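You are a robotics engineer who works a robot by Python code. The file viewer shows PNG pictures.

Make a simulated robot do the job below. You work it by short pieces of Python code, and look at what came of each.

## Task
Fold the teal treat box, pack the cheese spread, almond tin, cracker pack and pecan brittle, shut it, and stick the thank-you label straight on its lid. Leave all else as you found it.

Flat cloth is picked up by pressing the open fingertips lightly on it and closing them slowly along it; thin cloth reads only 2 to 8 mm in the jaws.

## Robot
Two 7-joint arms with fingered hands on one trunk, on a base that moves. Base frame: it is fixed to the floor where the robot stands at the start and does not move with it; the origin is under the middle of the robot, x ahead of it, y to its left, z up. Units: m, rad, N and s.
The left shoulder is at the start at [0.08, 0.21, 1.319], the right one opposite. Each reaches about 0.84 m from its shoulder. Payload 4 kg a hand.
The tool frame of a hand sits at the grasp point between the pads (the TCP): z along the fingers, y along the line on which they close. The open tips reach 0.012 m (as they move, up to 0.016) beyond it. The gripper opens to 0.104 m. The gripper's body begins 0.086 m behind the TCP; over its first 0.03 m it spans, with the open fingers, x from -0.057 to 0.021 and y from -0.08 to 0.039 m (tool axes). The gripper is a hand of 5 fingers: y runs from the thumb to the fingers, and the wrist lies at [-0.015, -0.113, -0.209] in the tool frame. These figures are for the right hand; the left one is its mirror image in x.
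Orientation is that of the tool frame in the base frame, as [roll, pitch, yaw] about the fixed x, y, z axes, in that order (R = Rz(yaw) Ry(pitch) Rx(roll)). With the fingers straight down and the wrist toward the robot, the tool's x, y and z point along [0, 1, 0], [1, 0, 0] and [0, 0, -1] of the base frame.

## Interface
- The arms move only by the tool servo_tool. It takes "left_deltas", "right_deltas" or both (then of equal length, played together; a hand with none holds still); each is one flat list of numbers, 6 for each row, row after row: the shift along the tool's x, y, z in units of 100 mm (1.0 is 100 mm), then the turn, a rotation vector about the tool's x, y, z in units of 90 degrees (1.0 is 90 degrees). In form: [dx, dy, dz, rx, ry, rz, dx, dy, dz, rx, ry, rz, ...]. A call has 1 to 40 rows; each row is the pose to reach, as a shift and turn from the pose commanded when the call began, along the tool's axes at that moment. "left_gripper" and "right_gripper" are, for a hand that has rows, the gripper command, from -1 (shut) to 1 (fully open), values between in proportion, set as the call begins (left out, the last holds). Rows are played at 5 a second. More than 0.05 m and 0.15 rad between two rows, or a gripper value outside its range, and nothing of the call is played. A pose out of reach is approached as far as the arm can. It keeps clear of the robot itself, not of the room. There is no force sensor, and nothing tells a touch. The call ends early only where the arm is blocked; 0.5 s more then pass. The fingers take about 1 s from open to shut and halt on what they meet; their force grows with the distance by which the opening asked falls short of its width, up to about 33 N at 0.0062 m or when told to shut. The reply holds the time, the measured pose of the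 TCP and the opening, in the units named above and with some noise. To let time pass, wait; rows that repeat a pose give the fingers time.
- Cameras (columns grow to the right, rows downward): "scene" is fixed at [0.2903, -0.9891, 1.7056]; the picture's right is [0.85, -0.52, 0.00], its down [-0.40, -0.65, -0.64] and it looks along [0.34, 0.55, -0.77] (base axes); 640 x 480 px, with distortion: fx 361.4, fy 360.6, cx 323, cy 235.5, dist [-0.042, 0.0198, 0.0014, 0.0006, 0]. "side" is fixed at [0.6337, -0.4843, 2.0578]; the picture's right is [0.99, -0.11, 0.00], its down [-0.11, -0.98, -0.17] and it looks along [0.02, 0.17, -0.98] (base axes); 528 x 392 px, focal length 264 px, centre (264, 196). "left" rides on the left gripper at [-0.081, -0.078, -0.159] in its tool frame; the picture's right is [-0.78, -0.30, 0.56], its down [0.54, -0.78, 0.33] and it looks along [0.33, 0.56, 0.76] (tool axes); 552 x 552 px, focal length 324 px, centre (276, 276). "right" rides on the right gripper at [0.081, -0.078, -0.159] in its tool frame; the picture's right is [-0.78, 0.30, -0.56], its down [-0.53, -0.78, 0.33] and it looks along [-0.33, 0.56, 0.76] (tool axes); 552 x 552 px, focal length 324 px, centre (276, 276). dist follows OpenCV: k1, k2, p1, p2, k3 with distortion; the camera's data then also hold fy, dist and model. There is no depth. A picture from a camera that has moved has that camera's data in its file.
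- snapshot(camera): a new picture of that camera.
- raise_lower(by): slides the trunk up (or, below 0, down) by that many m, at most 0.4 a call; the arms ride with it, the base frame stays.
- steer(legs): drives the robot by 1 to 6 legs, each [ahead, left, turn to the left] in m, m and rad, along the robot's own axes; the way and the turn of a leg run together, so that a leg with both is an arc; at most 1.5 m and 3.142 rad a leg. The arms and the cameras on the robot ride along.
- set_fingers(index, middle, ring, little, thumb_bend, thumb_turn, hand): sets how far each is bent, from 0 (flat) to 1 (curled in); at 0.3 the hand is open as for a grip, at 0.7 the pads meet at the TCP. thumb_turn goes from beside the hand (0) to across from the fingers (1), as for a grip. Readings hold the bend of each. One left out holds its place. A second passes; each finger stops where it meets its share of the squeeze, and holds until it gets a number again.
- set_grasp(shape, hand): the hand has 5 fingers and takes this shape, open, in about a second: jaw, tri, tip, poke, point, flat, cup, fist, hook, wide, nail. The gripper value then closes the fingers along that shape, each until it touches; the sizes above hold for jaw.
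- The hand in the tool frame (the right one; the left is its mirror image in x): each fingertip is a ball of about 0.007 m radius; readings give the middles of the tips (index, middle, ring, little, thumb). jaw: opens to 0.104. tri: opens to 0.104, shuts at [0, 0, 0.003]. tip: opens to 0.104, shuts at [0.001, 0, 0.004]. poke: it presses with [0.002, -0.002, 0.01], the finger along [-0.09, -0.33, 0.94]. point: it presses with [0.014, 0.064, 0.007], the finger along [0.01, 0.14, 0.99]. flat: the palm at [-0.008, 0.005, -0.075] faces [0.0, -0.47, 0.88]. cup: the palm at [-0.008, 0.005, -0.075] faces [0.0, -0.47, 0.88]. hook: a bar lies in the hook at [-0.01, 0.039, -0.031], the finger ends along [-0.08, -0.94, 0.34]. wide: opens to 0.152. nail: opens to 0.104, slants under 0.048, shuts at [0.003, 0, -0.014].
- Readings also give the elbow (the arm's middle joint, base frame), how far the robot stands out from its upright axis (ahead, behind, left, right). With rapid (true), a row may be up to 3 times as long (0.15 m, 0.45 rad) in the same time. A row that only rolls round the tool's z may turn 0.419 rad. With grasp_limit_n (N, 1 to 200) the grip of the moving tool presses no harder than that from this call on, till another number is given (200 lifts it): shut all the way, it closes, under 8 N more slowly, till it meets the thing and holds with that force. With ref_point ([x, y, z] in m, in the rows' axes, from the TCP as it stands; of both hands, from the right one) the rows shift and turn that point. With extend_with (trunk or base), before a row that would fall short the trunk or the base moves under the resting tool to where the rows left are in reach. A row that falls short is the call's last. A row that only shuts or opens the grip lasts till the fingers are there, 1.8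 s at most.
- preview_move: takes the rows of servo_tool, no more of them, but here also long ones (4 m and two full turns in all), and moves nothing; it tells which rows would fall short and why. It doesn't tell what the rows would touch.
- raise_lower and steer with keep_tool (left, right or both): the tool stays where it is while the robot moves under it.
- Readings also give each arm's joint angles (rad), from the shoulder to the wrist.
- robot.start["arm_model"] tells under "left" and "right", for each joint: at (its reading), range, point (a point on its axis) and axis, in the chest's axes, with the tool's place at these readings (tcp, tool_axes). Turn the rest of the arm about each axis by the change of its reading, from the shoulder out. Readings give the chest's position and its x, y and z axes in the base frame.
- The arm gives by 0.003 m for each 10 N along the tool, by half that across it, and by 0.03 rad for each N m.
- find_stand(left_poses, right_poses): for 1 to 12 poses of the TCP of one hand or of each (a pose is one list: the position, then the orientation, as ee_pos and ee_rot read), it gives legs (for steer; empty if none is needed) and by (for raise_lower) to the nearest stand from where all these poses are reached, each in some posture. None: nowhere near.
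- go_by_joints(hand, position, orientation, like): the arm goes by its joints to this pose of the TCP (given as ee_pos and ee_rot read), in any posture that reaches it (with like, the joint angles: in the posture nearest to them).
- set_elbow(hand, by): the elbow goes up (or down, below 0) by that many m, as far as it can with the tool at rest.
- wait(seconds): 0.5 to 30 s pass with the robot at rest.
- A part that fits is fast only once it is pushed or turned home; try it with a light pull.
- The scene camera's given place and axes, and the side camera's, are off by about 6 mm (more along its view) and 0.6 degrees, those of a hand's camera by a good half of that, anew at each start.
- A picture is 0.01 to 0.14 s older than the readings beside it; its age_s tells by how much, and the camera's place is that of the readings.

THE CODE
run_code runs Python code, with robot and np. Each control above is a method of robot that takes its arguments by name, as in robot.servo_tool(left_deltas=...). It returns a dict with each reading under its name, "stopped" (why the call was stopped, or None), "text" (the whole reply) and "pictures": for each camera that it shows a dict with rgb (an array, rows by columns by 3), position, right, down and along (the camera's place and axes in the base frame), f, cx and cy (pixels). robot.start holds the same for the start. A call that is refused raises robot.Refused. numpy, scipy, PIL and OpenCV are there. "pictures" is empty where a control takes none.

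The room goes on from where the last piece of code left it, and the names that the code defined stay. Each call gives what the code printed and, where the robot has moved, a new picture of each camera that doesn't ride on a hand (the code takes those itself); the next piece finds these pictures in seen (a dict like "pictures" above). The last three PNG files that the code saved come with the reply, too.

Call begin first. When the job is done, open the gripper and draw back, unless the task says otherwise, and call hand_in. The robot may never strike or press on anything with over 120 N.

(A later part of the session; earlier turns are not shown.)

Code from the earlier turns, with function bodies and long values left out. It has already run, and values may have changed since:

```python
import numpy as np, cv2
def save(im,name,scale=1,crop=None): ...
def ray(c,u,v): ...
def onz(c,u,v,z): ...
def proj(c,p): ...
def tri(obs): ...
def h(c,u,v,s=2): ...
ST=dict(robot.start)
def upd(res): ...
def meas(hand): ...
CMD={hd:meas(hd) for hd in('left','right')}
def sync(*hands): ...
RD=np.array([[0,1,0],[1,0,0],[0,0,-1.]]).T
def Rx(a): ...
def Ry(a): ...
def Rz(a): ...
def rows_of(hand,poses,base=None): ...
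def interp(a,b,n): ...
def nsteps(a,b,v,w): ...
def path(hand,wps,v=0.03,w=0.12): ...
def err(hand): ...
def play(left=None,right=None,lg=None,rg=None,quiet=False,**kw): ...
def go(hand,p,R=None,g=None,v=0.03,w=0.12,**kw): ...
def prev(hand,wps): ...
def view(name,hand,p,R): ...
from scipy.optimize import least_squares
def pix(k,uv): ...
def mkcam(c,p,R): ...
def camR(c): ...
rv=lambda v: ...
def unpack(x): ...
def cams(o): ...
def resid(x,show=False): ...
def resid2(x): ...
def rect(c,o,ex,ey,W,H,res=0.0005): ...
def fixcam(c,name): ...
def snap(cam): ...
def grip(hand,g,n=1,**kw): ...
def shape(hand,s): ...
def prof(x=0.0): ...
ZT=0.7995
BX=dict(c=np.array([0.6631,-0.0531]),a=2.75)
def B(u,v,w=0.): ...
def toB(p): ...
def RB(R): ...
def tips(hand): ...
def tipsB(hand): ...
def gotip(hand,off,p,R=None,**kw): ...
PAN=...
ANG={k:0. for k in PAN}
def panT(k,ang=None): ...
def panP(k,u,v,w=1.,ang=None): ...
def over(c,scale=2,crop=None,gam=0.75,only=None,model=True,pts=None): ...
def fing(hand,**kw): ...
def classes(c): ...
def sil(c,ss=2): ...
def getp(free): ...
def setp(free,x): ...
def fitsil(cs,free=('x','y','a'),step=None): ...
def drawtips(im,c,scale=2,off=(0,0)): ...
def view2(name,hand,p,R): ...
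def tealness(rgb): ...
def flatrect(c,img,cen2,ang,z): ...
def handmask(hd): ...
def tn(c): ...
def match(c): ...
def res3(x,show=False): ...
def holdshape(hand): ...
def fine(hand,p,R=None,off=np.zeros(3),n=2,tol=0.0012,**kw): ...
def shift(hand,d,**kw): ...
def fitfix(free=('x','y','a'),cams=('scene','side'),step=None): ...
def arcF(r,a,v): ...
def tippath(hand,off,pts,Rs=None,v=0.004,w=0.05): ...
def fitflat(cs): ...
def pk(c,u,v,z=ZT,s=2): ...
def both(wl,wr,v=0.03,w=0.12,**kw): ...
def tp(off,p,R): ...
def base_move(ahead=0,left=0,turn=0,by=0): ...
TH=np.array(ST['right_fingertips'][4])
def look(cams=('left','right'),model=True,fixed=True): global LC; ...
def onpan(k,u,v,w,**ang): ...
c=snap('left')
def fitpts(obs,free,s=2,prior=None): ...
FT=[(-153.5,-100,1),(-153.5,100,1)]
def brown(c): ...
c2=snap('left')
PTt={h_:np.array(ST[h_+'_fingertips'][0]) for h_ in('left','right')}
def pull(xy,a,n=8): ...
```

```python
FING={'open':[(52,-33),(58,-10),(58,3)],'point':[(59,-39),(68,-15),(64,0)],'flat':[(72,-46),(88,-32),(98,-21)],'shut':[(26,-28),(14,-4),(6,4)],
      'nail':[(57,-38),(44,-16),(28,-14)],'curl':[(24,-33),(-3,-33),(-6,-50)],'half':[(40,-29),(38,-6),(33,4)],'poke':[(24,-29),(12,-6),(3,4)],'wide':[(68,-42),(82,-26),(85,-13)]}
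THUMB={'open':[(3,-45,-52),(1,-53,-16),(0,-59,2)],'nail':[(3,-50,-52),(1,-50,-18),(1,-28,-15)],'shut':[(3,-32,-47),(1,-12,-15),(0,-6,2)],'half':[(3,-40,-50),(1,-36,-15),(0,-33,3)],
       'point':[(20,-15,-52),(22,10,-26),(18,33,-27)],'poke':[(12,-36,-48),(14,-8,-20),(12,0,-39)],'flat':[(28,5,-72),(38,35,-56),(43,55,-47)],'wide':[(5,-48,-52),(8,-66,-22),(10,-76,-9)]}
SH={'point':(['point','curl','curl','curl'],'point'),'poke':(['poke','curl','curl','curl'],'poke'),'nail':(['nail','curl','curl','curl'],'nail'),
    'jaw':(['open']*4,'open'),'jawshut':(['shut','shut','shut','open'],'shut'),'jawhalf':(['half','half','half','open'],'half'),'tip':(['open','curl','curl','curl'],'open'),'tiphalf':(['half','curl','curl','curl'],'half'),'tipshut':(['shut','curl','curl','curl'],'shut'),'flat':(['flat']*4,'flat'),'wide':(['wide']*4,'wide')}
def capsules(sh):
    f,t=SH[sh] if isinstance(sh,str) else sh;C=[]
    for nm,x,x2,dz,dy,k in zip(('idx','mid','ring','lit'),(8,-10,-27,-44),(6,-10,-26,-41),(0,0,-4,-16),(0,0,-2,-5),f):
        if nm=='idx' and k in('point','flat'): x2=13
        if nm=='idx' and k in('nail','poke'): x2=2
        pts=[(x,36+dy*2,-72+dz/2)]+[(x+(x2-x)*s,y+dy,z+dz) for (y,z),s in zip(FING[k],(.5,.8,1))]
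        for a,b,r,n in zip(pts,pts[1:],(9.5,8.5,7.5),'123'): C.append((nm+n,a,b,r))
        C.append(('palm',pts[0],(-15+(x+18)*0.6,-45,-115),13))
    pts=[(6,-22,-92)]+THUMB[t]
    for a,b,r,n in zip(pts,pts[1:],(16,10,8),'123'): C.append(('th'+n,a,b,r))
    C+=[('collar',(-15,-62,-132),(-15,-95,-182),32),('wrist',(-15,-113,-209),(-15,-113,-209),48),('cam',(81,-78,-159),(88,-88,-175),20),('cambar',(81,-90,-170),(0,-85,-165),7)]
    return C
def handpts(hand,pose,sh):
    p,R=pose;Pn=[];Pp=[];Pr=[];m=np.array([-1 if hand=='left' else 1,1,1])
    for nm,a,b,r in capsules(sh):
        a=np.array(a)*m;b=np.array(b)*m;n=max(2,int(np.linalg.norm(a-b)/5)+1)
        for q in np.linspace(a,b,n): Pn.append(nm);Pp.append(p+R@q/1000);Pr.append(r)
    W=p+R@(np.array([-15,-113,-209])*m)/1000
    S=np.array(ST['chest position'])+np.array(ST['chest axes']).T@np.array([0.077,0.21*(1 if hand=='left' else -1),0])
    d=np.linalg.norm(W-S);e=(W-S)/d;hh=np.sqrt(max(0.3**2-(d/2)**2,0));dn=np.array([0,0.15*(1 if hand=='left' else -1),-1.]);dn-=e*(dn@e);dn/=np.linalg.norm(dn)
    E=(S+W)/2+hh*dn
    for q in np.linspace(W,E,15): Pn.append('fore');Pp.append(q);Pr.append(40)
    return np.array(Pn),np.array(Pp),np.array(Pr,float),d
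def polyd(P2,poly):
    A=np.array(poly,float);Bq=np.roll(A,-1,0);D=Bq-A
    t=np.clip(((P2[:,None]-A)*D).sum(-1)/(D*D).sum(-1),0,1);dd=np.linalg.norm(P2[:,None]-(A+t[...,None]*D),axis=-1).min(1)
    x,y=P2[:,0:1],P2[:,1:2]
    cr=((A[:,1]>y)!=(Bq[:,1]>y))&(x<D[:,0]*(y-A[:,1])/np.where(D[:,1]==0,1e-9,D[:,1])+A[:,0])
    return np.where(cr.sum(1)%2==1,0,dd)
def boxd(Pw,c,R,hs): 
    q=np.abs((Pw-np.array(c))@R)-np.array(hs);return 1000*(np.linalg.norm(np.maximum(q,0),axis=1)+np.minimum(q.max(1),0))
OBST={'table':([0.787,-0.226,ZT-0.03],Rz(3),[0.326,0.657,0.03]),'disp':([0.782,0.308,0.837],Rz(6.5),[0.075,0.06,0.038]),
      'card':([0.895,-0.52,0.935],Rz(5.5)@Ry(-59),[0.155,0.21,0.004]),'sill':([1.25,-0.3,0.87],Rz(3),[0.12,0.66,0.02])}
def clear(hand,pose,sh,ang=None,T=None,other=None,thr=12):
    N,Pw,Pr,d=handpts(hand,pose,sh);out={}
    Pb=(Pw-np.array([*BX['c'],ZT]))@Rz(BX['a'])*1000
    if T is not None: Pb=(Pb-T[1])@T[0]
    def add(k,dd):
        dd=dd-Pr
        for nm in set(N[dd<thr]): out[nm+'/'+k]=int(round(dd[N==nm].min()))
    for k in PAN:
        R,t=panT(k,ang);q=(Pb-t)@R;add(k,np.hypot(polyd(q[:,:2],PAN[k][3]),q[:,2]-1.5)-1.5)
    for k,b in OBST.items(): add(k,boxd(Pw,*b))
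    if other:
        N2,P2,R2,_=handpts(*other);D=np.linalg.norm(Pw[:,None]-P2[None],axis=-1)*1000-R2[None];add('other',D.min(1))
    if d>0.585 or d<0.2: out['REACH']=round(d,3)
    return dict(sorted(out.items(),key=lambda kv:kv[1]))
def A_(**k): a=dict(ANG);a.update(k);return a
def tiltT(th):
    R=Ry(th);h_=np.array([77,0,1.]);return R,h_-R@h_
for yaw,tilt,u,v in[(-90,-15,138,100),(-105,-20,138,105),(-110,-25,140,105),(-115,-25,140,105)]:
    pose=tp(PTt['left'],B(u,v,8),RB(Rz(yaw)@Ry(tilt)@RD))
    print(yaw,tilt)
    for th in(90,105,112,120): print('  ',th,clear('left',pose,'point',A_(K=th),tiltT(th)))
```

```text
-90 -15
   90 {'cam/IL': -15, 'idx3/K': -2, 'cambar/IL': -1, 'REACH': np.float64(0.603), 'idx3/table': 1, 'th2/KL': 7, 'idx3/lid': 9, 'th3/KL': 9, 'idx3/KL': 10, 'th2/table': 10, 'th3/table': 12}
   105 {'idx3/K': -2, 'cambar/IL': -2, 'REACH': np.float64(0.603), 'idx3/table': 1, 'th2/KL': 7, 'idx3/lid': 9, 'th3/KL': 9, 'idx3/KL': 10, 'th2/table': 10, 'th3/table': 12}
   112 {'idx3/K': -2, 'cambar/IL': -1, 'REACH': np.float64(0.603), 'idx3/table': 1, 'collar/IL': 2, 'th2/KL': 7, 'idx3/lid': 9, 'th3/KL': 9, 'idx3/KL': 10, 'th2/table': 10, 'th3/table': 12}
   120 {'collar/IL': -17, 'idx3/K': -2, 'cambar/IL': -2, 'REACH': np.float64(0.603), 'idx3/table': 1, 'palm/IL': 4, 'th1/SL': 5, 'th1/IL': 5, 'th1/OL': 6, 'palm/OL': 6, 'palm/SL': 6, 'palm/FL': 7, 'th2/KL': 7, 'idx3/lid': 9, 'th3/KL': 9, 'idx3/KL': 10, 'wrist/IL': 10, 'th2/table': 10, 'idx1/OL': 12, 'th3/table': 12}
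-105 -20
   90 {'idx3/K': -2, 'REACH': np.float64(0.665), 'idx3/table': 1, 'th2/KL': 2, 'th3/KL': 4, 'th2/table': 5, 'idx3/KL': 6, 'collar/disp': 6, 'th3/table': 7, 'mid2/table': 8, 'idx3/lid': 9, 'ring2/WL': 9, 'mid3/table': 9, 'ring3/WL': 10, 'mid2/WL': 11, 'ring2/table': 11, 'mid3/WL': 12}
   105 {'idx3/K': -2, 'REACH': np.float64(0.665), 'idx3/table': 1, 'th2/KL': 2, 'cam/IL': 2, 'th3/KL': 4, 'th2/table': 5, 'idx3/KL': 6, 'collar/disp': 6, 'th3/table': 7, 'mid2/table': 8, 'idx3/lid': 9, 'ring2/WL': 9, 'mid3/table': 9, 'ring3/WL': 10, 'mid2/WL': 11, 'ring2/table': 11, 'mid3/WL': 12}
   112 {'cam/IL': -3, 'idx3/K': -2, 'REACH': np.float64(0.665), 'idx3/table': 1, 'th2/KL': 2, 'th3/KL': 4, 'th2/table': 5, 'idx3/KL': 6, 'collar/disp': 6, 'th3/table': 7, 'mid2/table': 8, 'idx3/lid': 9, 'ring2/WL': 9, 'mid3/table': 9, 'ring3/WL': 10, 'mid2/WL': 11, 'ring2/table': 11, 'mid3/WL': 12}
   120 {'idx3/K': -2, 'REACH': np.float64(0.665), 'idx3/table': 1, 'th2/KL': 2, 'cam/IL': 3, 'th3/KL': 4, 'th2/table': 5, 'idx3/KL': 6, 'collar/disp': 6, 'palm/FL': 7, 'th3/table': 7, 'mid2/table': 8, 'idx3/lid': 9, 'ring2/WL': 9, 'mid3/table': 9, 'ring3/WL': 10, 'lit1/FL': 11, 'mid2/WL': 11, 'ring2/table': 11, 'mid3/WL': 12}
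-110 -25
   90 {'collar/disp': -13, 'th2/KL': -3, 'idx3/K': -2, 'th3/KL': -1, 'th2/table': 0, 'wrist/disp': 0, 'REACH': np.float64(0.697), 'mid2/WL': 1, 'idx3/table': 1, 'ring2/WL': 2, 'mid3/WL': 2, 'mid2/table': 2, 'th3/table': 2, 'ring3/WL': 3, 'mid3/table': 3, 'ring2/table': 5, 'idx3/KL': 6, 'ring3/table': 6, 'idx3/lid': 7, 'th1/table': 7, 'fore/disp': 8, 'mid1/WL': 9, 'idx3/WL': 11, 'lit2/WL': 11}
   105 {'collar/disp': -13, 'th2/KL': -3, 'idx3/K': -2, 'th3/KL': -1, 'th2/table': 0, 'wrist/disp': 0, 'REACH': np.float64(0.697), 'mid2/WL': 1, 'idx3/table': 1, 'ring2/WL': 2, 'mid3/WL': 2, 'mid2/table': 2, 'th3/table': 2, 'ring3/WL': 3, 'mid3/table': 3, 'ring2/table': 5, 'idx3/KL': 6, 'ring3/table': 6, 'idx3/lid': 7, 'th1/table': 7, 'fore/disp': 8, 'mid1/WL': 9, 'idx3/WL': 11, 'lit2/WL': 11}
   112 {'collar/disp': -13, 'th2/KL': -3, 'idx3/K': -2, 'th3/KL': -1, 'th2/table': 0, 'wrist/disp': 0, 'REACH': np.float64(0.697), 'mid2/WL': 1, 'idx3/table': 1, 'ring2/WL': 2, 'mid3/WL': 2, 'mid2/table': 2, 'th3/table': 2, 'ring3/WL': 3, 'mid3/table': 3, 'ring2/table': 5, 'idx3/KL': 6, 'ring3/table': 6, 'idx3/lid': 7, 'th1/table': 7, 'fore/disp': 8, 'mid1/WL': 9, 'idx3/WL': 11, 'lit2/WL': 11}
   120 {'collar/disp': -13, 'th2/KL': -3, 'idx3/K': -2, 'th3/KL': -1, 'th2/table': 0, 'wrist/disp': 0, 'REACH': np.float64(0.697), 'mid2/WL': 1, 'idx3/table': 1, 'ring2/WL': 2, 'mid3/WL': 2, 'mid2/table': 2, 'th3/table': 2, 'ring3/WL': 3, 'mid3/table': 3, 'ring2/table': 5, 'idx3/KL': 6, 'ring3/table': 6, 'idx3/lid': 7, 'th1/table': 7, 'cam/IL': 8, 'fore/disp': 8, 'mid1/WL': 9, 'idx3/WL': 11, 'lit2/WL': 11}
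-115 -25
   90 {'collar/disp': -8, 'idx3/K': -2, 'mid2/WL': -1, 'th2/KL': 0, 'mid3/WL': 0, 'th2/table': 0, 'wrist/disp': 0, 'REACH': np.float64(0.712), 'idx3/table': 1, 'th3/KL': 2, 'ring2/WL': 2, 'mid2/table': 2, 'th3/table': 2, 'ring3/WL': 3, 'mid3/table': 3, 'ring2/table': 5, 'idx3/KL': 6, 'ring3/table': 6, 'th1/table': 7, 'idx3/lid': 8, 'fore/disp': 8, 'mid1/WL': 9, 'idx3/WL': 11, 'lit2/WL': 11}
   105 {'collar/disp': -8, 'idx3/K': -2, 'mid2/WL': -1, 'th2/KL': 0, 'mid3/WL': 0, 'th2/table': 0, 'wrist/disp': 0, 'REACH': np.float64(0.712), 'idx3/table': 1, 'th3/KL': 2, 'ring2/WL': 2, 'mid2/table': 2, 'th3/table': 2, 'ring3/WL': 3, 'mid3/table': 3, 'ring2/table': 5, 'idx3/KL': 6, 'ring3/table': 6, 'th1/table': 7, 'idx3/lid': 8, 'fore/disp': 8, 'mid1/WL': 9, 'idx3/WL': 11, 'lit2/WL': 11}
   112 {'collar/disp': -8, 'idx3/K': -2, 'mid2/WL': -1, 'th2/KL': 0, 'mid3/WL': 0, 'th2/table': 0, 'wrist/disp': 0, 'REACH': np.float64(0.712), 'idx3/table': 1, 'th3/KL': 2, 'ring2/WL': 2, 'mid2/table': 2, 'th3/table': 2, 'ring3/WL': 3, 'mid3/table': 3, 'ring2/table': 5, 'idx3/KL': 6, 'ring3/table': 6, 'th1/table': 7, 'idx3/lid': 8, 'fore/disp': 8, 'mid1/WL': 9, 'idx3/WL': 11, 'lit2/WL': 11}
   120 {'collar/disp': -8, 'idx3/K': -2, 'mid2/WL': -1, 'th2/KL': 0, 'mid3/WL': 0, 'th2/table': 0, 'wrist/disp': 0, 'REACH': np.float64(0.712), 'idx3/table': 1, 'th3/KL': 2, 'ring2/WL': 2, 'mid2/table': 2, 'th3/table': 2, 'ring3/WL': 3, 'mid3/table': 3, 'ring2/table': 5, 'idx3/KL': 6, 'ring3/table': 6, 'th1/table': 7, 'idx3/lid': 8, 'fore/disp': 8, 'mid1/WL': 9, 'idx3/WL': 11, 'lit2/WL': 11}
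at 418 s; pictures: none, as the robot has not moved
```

```python
def worst(hand,seq,sh,ignore=(),thr=12):
    "seq: (pose,ang,T,other)"
    o_={}
    for s in seq:
        for k,v in clear(hand,s[0],sh,*s[1:],thr=thr).items():
            if any(k.startswith(i) or k.endswith(i) for i in ignore): continue
            o_[k]=(max if k=='REACH' else min)(o_.get(k,v),float(v) if k=='REACH' else v)
    return dict(sorted(o_.items(),key=lambda kv:kv[1]))
print('hold on K')
for yaw,tilt,u,v in[(-90,0,135,60),(-90,5,138,40),(-95,10,138,30),(-80,10,138,30)]:
    pose=tp(PTt['left'],B(u,v,8),RB(Rz(yaw)@Ry(tilt)@RD))
    for mx in(85,95,105): print(yaw,tilt,mx,worst('left',[(pose,A_(K=th),tiltT(th)) for th in range(0,mx+1,5)],'point',('idx3',)))
print('right lifts base')
for tilt in(-45,-60,-75):
    seq=[]
    for th in range(0,96,5):
        T=tiltT(th);q=T[0]@np.array([-63,-20,-8.5])+T[1]
        seq.append((tp(PTt['right'],B(*q),RB(Rz(15)@Ry(tilt+th*0.4)@RD)),A_(K=th),T))
    print(tilt,worst('right',seq,'point',('idx3/base',)))
print('direct')
for yaw,tilt in[(90,0),(100,-15),(110,-20),(100,-30)]:
    for th in(45,55,65,90,120):
        print(yaw,tilt,th,clear('right',tp(PTt['right'],onpan('K',143,-100,-8,K=th),RB(Rz(yaw)@Ry(tilt)@RD)),'point',A_(K=th),thr=0))
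```

```text
hold on K
-90 0 85 {'cam/FL': -8, 'cam/OL': -8, 'cam/SL': -5, 'cam/IL': -4, 'collar/FL': 4, 'idx2/K': 12}
-90 0 95 {'collar/FL': -22, 'cam/FL': -8, 'cam/OL': -8, 'cam/SL': -5, 'cam/IL': -4, 'palm/FL': 5, 'idx2/K': 12}
-90 0 105 {'collar/FL': -30, 'palm/FL': -10, 'cam/FL': -8, 'cam/OL': -8, 'cam/SL': -5, 'cam/IL': -4, 'palm/F': 9, 'idx2/K': 12}
-90 5 85 {'cam/FL': -7, 'collar/FL': -3, 'cam/OL': 4, 'collar/F': 11, 'idx2/K': 12}
-90 5 95 {'collar/FL': -24, 'cam/FL': -7, 'palm/FL': -4, 'cam/OL': 3, 'collar/F': 3, 'palm/F': 5, 'idx2/K': 12}
-90 5 105 {'collar/FL': -24, 'palm/FL': -14, 'palm/F': -10, 'cam/FL': -7, 'cam/OL': 3, 'collar/F': 3, 'idx2/K': 12}
-95 10 85 {'cam/FL': 1, 'collar/F': 3, 'collar/FL': 4, 'palm/F': 9, 'palm/FL': 10, 'idx2/K': 11}
-95 10 95 {'collar/FL': -13, 'palm/F': -12, 'collar/F': -11, 'palm/FL': -11, 'cam/FL': 1, 'idx2/K': 11}
-95 10 105 {'palm/F': -14, 'collar/FL': -13, 'collar/F': -11, 'palm/FL': -11, 'cam/FL': 1, 'th1/F': 4, 'idx2/K': 11}
-80 10 85 {'collar/FL': -22, 'collar/F': -15, 'palm/F': 0, 'palm/FL': 0, 'cam/FL': 2, 'cam/F': 3, 'idx2/K': 11}
-80 10 95 {'collar/FL': -23, 'collar/F': -15, 'palm/FL': -11, 'palm/F': -10, 'cam/FL': 2, 'cam/F': 3, 'idx2/K': 11}
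-80 10 105 {'collar/FL': -23, 'collar/F': -15, 'palm/F': -14, 'palm/FL': -14, 'collar/OL': 0, 'cam/FL': 2, 'cam/F': 3, 'collar/base': 3, 'th1/base': 5, 'palm/base': 6, 'palm/OL': 6, 'th1/F': 10, 'idx2/K': 11, 'th2/base': 11}
right lifts base
-45 {'idx2/F': -10, 'idx2/base': -10, 'idx3/F': -9, 'idx1/F': 7, 'idx1/base': 10, 'idx3/table': 10}
-60 {'idx2/base': -10, 'idx2/F': -9, 'idx3/F': -8, 'idx1/base': 10, 'idx3/table': 10, 'idx1/F': 11}
-75 {'idx2/base': -8, 'idx2/F': -8, 'idx3/F': -7, 'REACH': np.float64(0.601), 'idx3/table': 10}
direct
90 0 45 {'lit1/WR': -11, 'ring1/WR': -11, 'mid1/WR': -10, 'idx2/K': -9, 'idx3/K': -8, 'idx2/lid': -8, 'palm/WR': -8, 'mid2/WR': -8, 'lit3/WR': -8, 'ring3/WR': -8, 'idx3/lid': -7}
90 0 55 {'palm/WR': -14, 'ring1/WR': -11, 'mid1/WR': -10, 'idx2/lid': -9, 'idx2/K': -8, 'idx3/K': -7, 'idx3/lid': -7, 'mid3/WR': -4, 'lit1/WR': -1, 'mid2/WR': -1}
90 0 65 {'palm/WR': -14, 'mid1/WR': -11, 'idx2/lid': -10, 'idx2/K': -6, 'idx1/lid': -6, 'idx3/K': -5, 'idx3/lid': -5, 'idx1/WR': -4, 'th3/WR': -3, 'idx2/WR': -3}
90 0 90 {'th1/WR': -7, 'th3/WR': -6, 'th2/WR': -1, 'palm/WR': 0}
90 0 120 {}
100 -15 45 {'palm/WR': -13, 'ring1/WR': -10, 'mid1/WR': -10, 'idx2/K': -9, 'idx3/K': -8, 'idx2/lid': -8, 'th2/KR': -8, 'idx3/lid': -7, 'th3/KR': -6, 'lit1/WR': -3, 'idx2/WR': -3, 'REACH': np.float64(0.642)}
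100 -15 55 {'palm/WR': -14, 'mid1/WR': -10, 'idx2/K': -9, 'idx2/lid': -9, 'idx3/K': -8, 'idx3/lid': -8, 'th2/KR': -6, 'idx2/WR': -6, 'th3/KR': -4, 'idx1/WR': -4, 'idx1/lid': -2, 'th3/WR': -1, 'REACH': np.float64(0.631)}
100 -15 65 {'palm/WR': -13, 'idx2/lid': -10, 'idx2/WR': -9, 'idx1/WR': -9, 'idx2/K': -6, 'idx1/lid': -6, 'idx3/K': -5, 'idx3/lid': -5, 'th2/KR': -4, 'th3/KR': -2, 'th3/WR': -1, 'mid1/WR': 0, 'REACH': np.float64(0.62)}
100 -15 90 {'th2/KR': 0, 'REACH': np.float64(0.592)}
100 -15 120 {}
110 -20 45 {'palm/WR': -14, 'mid1/WR': -10, 'idx2/K': -9, 'idx2/lid': -9, 'idx3/K': -8, 'idx3/lid': -8, 'idx2/WR': -5, 'ring1/WR': -3, 'idx1/WR': -2, 'REACH': np.float64(0.686)}
110 -20 55 {'palm/WR': -14, 'idx2/lid': -10, 'idx2/K': -8, 'idx2/WR': -8, 'idx3/K': -7, 'idx3/lid': -7, 'idx1/WR': -7, 'idx1/lid': -3, 'mid1/WR': -3, 'idx3/WR': 0, 'REACH': np.float64(0.675)}
110 -20 65 {'palm/WR': -10, 'idx1/WR': -9, 'idx2/WR': -8, 'idx2/lid': -7, 'idx2/K': -6, 'idx3/K': -5, 'idx3/lid': -5, 'idx1/lid': -4, 'REACH': np.float64(0.664)}
110 -20 90 {'REACH': np.float64(0.636)}
110 -20 120 {'REACH': np.float64(0.608)}
100 -30 45 {'palm/WR': -14, 'idx2/K': -10, 'mid1/WR': -10, 'idx3/K': -9, 'idx2/lid': -9, 'idx3/lid': -8, 'idx2/WR': -7, 'th3/KR': -4, 'idx1/WR': -3, 'idx3/WR': -2, 'REACH': np.float64(0.683)}
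100 -30 55 {'idx2/WR': -10, 'idx2/lid': -9, 'palm/WR': -9, 'idx2/K': -8, 'idx1/WR': -8, 'idx3/K': -7, 'idx3/lid': -7, 'th3/KR': -3, 'idx3/WR': -3, 'mid1/WR': -2, 'REACH': np.float64(0.672)}
100 -30 65 {'palm/WR': -12, 'idx1/WR': -9, 'idx2/WR': -8, 'idx2/lid': -6, 'idx2/K': -5, 'idx3/lid': -5, 'idx3/K': -4, 'th3/KR': -2, 'idx3/WR': -2, 'REACH': np.float64(0.661)}
100 -30 90 {'th2/KR': -1, 'REACH': np.float64(0.634)}
100 -30 120 {'th2/KR': -3, 'th3/KR': -1, 'REACH': np.float64(0.608)}
at 418 s; pictures: none, as the robot has not moved
```

```python
SH['pflat']=(['flat','curl','curl','curl'],'point')
fing('right',index=0.0);FL={'right':np.array(ST['right_fingertips'][0])};print(ST['right_fingertips'],ST['right_bend'])
Rl=RB(Rz(-90)@Ry(8)@RD)
poseL=tp(PTt['left'],B(132,20,8),Rl)
print(worst('left',[(poseL,A_(K=th),tiltT(th)) for th in range(0,66,5)],'point',('idx3',)))
Rr=RB(Rz(25)@Ry(-48)@RD)
def liftpt(th,u=-63,w=-8.5):
    T=tiltT(th);return B(*(T[0]@np.array([u,-20,w])+T[1]))
print(worst('right',[(tp(FL['right'],liftpt(th),Rr),A_(K=th),tiltT(th)) for th in range(0,66,5)],'pflat'))
base_move(0.03)
prev('right',[tp(FL['right'],B(-130,-60,110),RB(Rz(15)@Ry(-25)@RD)),tp(FL['right'],B(-115,-40,-14),Rr),tp(FL['right'],liftpt(0),Rr),tp(FL['right'],liftpt(60),Rr)])
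prev('left',[poseL])
```

```text
[[0.0107, 0.0918, -0.0201], [-0.0098, -0.007, -0.0581], [-0.0253, -0.0084, -0.0632], [-0.0375, -0.01, -0.0671], [0.0182, 0.0305, -0.0269]] [0.04, 1.0, 1.0, 1.0, 0.99, 0.87]
{'cam/FL': -3, 'cam/F': 5, 'idx2/K': 11}
{'idx2/base': -5, 'idx2/F': -5, 'idx3/base': -5, 'idx3/F': -4, 'idx1/base': 7, 'idx1/F': 7, 'idx3/table': 8}
base [0.0897, -0.0443, 0.003] [0.0902, -0.0486, 1.2683]
every row is in reach
right fingertips at the last pose, as now bent (base frame): [[0.496, -0.08, 0.923], [0.424, -0.144, 0.868], [0.426, -0.16, 0.871], [0.429, -0.172, 0.873], [0.453, -0.096, 0.876]]
every row is in reach
left fingertips at the last pose, as now bent (base frame): [[0.628, -0.033, 0.809], [0.648, 0.029, 0.875], [0.663, 0.032, 0.882], [0.675, 0.032, 0.886], [0.622, -0.006, 0.84]]
at 420 s; pictures: scene, side
```

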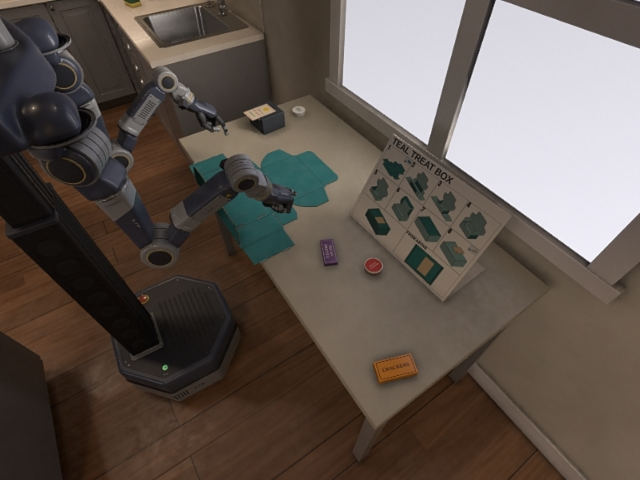

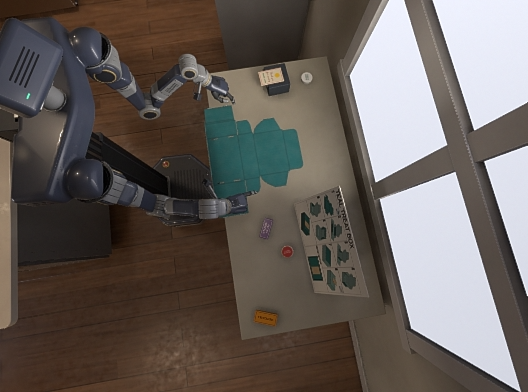

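```python
Rl=RB(Rz(-100)@Ry(8)@RD)
print(worst('left',[(tp(PTt['left'],B(122,20,8),Rl),A_(K=th),tiltT(th)) for th in range(0,61,5)],'point',('idx3',)))
gotip('left',PTt['left'],B(122,20,100),Rl,quiet=True);gotip('left',PTt['left'],B(122,20,18),quiet=True);gotip('left',PTt['left'],B(122,20,4),v=0.004);print(tipsB('left')[0])
play(right=path('right',[tp(FL['right'],B(-30,-222,150),RB(Rz(10)@Ry(-5)@RD)),tp(FL['right'],B(-130,-120,140),RB(Rz(15)@Ry(-25)@RD)),tp(FL['right'],B(-125,-40,40),Rr),tp(FL['right'],B(-110,-35,-15),Rr)]))
gotip('right',FL['right'],liftpt(0,w=-15),v=0.01);print(tipsB('right')[0])
play(right=tippath('right',FL['right'],[liftpt(t) for t in range(0,61,5)],v=0.008))
look(cams=('left',),model=False)
```

```text
{'cam/FL': 0, 'idx2/K': 11}
left [0.6393 0.0248 0.818 ] err mm [-0.2 -0.9  5.2] deg [-0.8 -0.2 -0.3] gap 0.0
[121.3  19.8  10.4]
right [ 0.3515 -0.1316  0.7063] err mm [-1.7  1.4  3.5] deg [-0.1  0.   0.1] gap 0.0504
right [ 0.3995 -0.1148  0.7033] err mm [0.2 0.8 0.5] deg [-0.2  0.1  0. ] gap 0.0504
[-63.7 -18.4  -8.8]
right [ 0.4591 -0.1101  0.839 ] err mm [-1.9  2.2  3.7] deg [ 0.2 -1.2  0.5] gap 0.0478
at 439 s; pictures: scene, side, l.png, s.png
```

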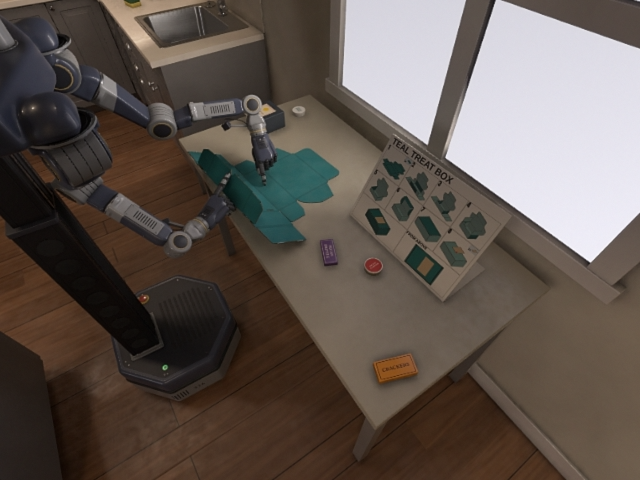

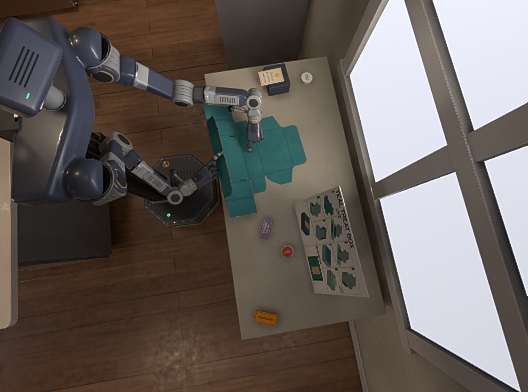

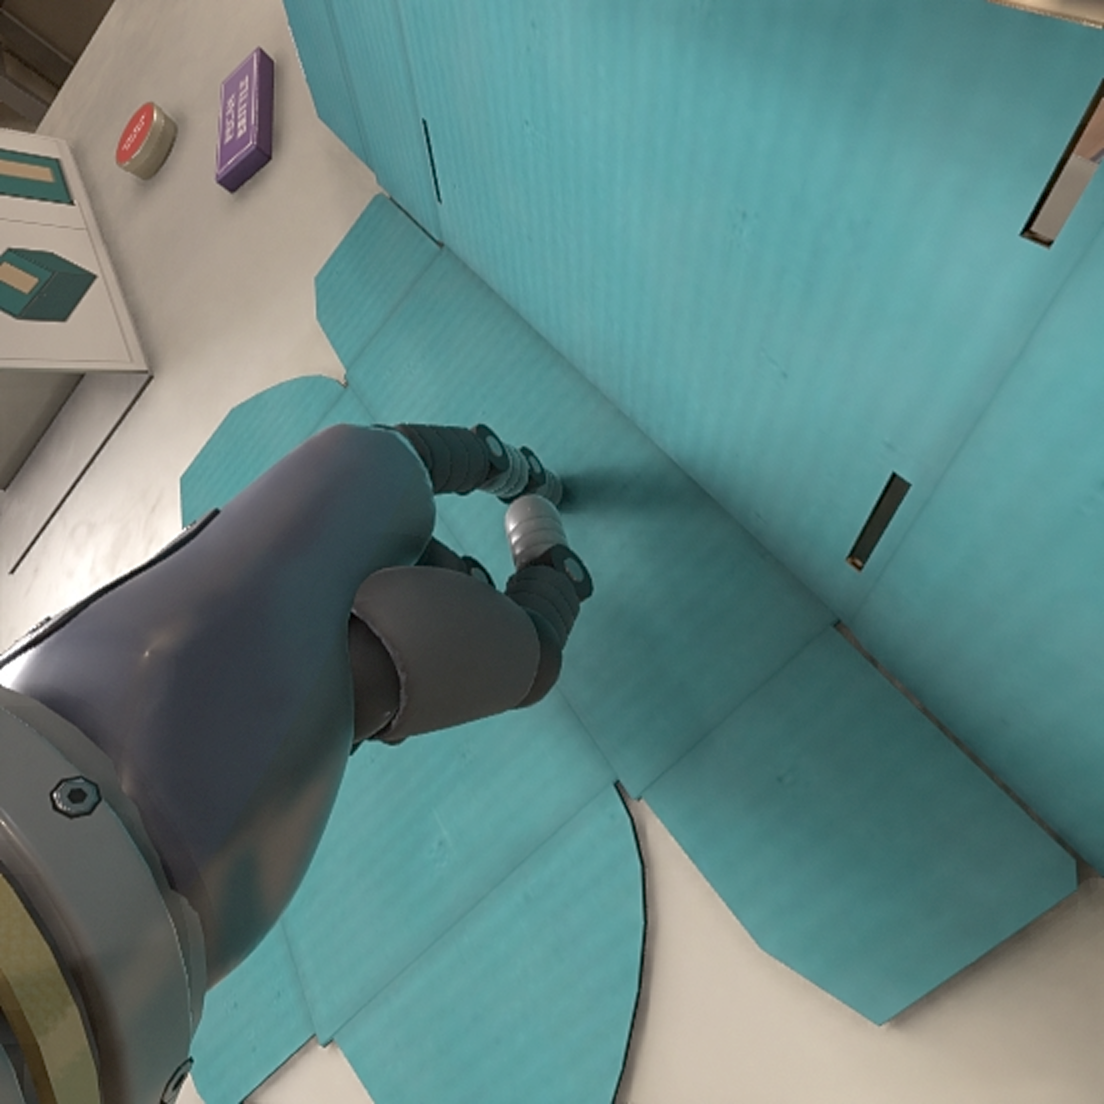

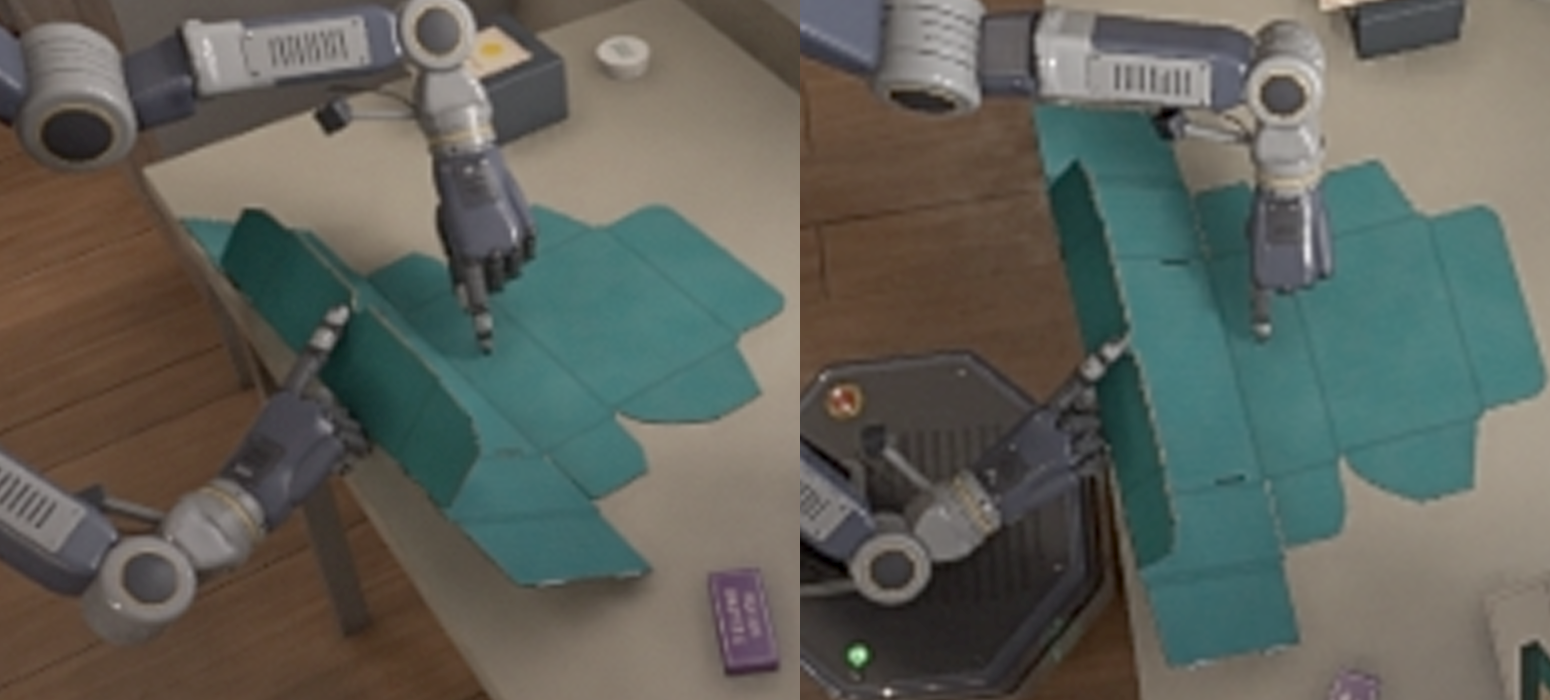

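```python
ANG['tilt']=0.
def panT(k,ang=None):
    ang=ang or ANG
    par,hp,d,_=PAN[k]
    if par is None: return tiltT(ang.get('tilt',0))
    Rp,tp_=panT(par,ang);ax=np.cross([d[0],d[1],0],[0,0,1]);R=rv(ax*np.radians(ang[k]+(ang.get('tilt',0) if k=='K' else 0)));h_=np.array([hp[0],hp[1],1.])
    return Rp@R,tp_+Rp@(h_-R@h_)
ANG['tilt']=28
fitsil([LC['scene'],LC['side'],LC['left']],('x','y','a','tilt','F'))
print(tipsB('right'),ST['right_fingertips'],ST['right_bend'],tipsB('left')[0])
look(cams=('right',))
```

```text
fit {'x': 509.0, 'y': -69.9, 'a': 6.9, 'tilt': 32.2, 'F': 99.6}
[[-16.6  -4.4 123.6]
 [-95.9 -60.8  72.2]
 [-94.6 -76.9  74.6]
 [-93.8 -89.7  76. ]
 [-61.6 -16.9  80. ]] [[0.0129, 0.0938, -0.0202], [-0.0098, -0.007, -0.0581], [-0.0253, -0.0084, -0.0632], [-0.0375, -0.01, -0.0671], [0.0182, 0.0305, -0.0269]] [0.03, 1.0, 1.0, 1.0, 0.99, 0.87] [115.5  22.2  10.1]
at 439 s; pictures: r.png, s.png
```

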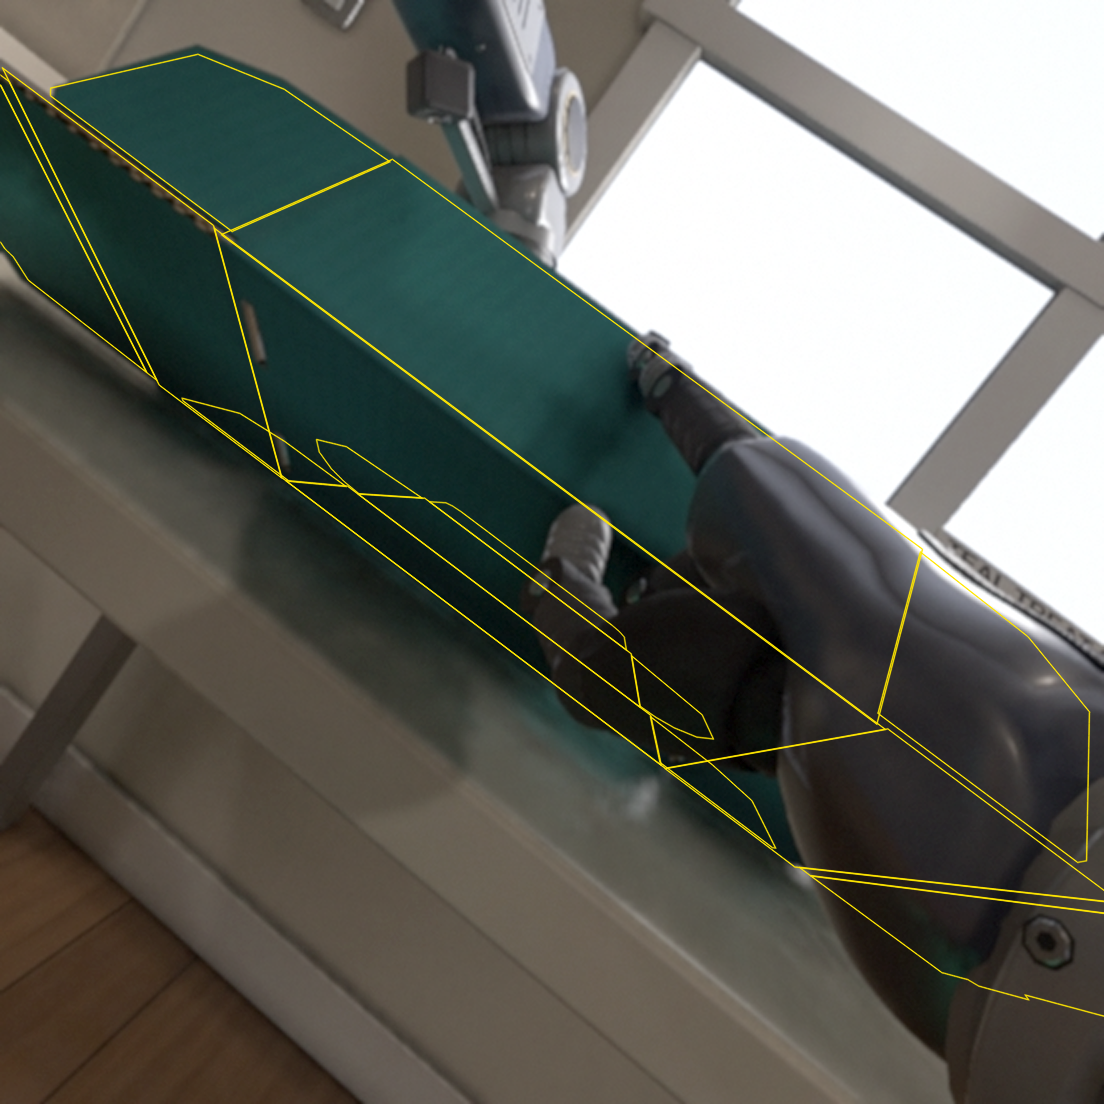

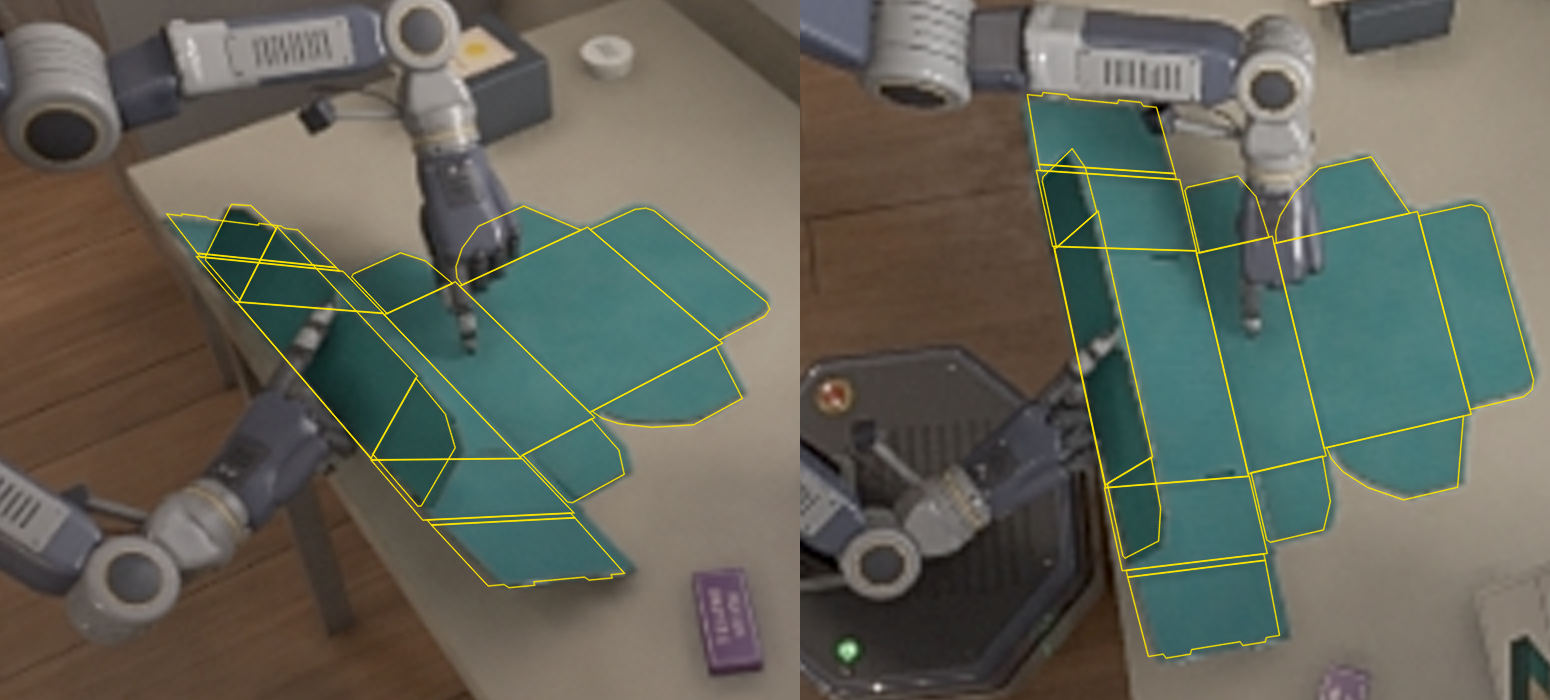

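```python
shift('right',[-35,0,-15],v=0.006,quiet=True);shift('right',[-65,0,-40],v=0.008,quiet=True)
upd(robot.wait(seconds=1))
ANG['tilt']=12;ANG['F']=93
look(cams=('right',),fixed=False)
fitsil([snap('scene'),snap('side'),LC['right']],('x','y','a','tilt','F'))
look(cams=('right',));print(tipsB('right'))
```

```text
fit {'x': 512.2, 'y': -73.8, 'a': 8.2, 'tilt': 22.6, 'F': 95.2}
[[-116.2   -1.1   70.1]
 [-197.6  -53.5   13.4]
 [-196.8  -69.7   15.8]
 [-196.3  -82.5   17.3]
 [-160.8  -10.    20.1]]
at 444 s; pictures: scene, side, r.png, s.png
```

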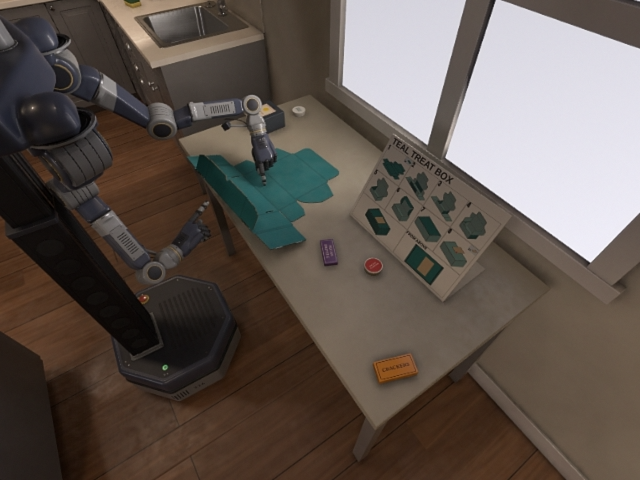

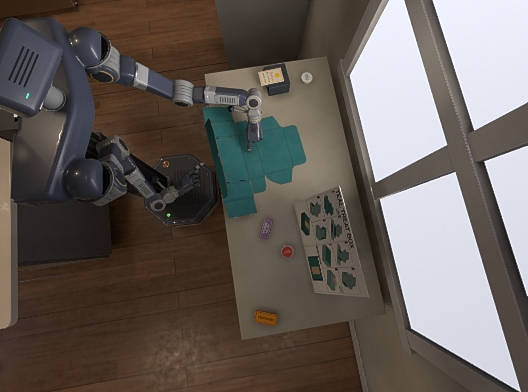

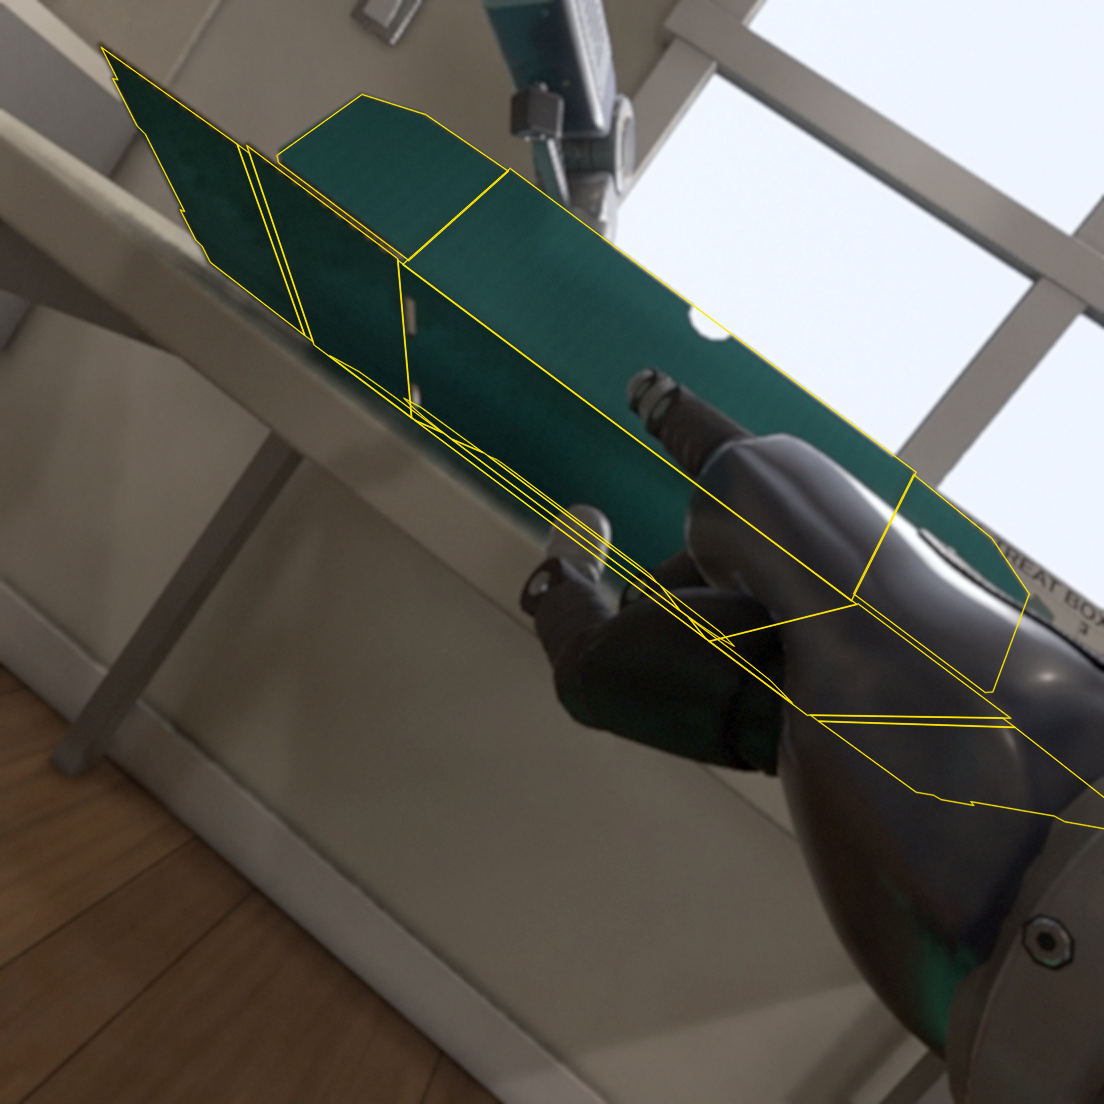

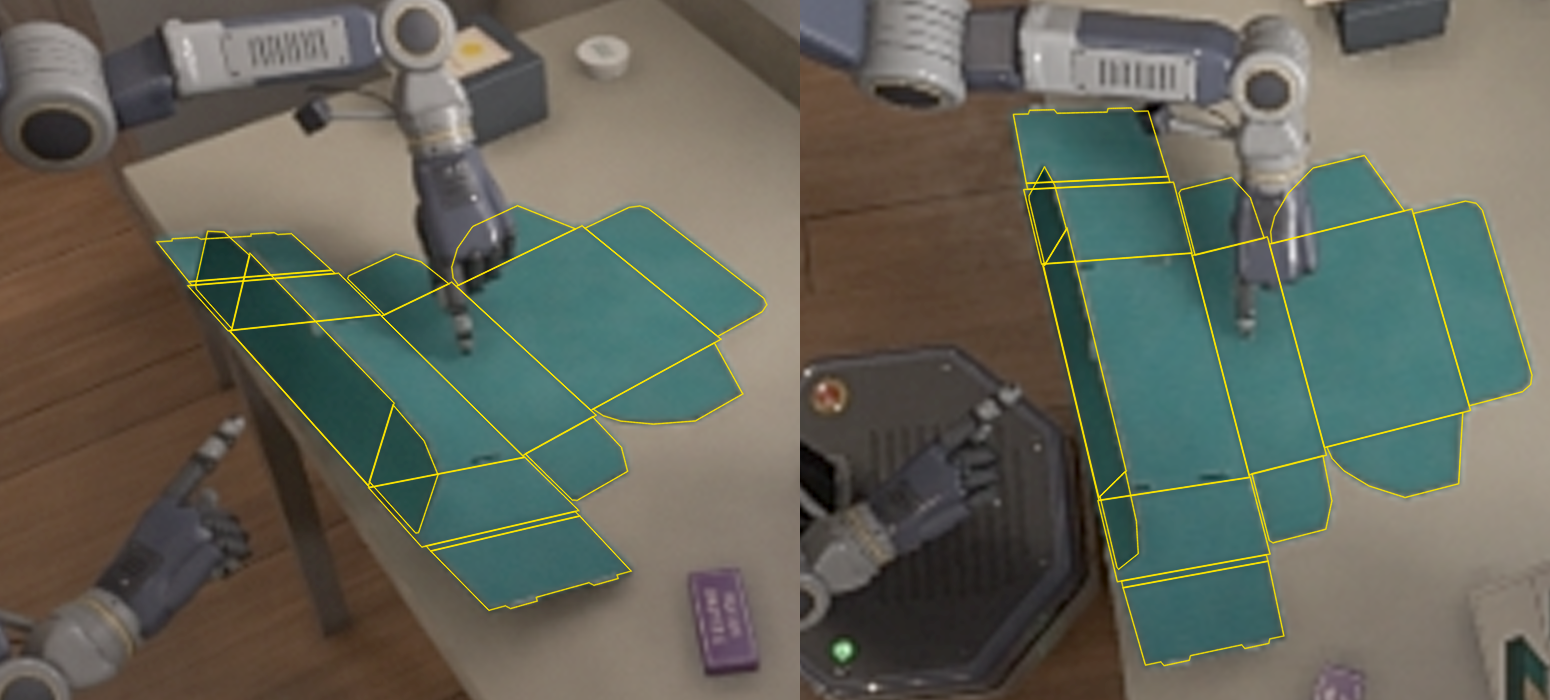

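```python
Rr=RB(Rz(10)@Ry(-35)@RD)
def lp(th,u=-45,w=-8): return onpan('base',u,10,w,tilt=th)
print(worst('right',[(tp(FL['right'],lp(th),Rr),A_(tilt=th)) for th in range(20,66,5)],'pflat'))
print(worst('left',[(meas('left'),A_(tilt=th)) for th in range(20,66,5)],'point',('idx3',)))
play(right=path('right',[tp(FL['right'],B(-100,10,40),Rr),tp(FL['right'],lp(18),Rr)],v=0.012))
play(right=tippath('right',FL['right'],[lp(t) for t in range(20,51,5)],v=0.008))
ANG['tilt']=50;fitsil([snap('scene'),snap('side'),snap('right')],('x','y','a','tilt'))
play(right=tippath('right',FL['right'],[lp(t) for t in (55,59,62)],v=0.006))
upd(robot.wait(seconds=20))
ANG['tilt']=62;fitsil([snap('scene'),snap('side'),snap('right')],('x','y','a','tilt'))
look(cams=('right',))
```

```text
{'idx3/base': -5, 'idx2/base': -4, 'idx1/F': -1, 'idx1/base': 0, 'idx2/F': 0, 'idx3/F': 10}
{'cam/FL': -1, 'idx2/K': 12}
right [ 0.4122 -0.0998  0.7604] err mm [-0.   0.  -0.1] deg [-0.2  0.3 -0.2] gap 0.0529
right [ 0.4467 -0.0957  0.8204] err mm [ 1.3 -0.6  1.3] deg [-0.2  0.3 -0.2] gap 0.0538
fit {'x': 510.6, 'y': -73.5, 'a': 8.4, 'tilt': 54.8}
right [ 0.4624 -0.0924  0.834 ] err mm [-1.2 -0.5 -0.9] deg [-0.2 -0.   0.1] gap 0.0509
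fit {'x': 512.3, 'y': -72.8, 'a': 8.5, 'tilt': 59.6}
at 472 s; pictures: scene, side, r.png, s.png
```

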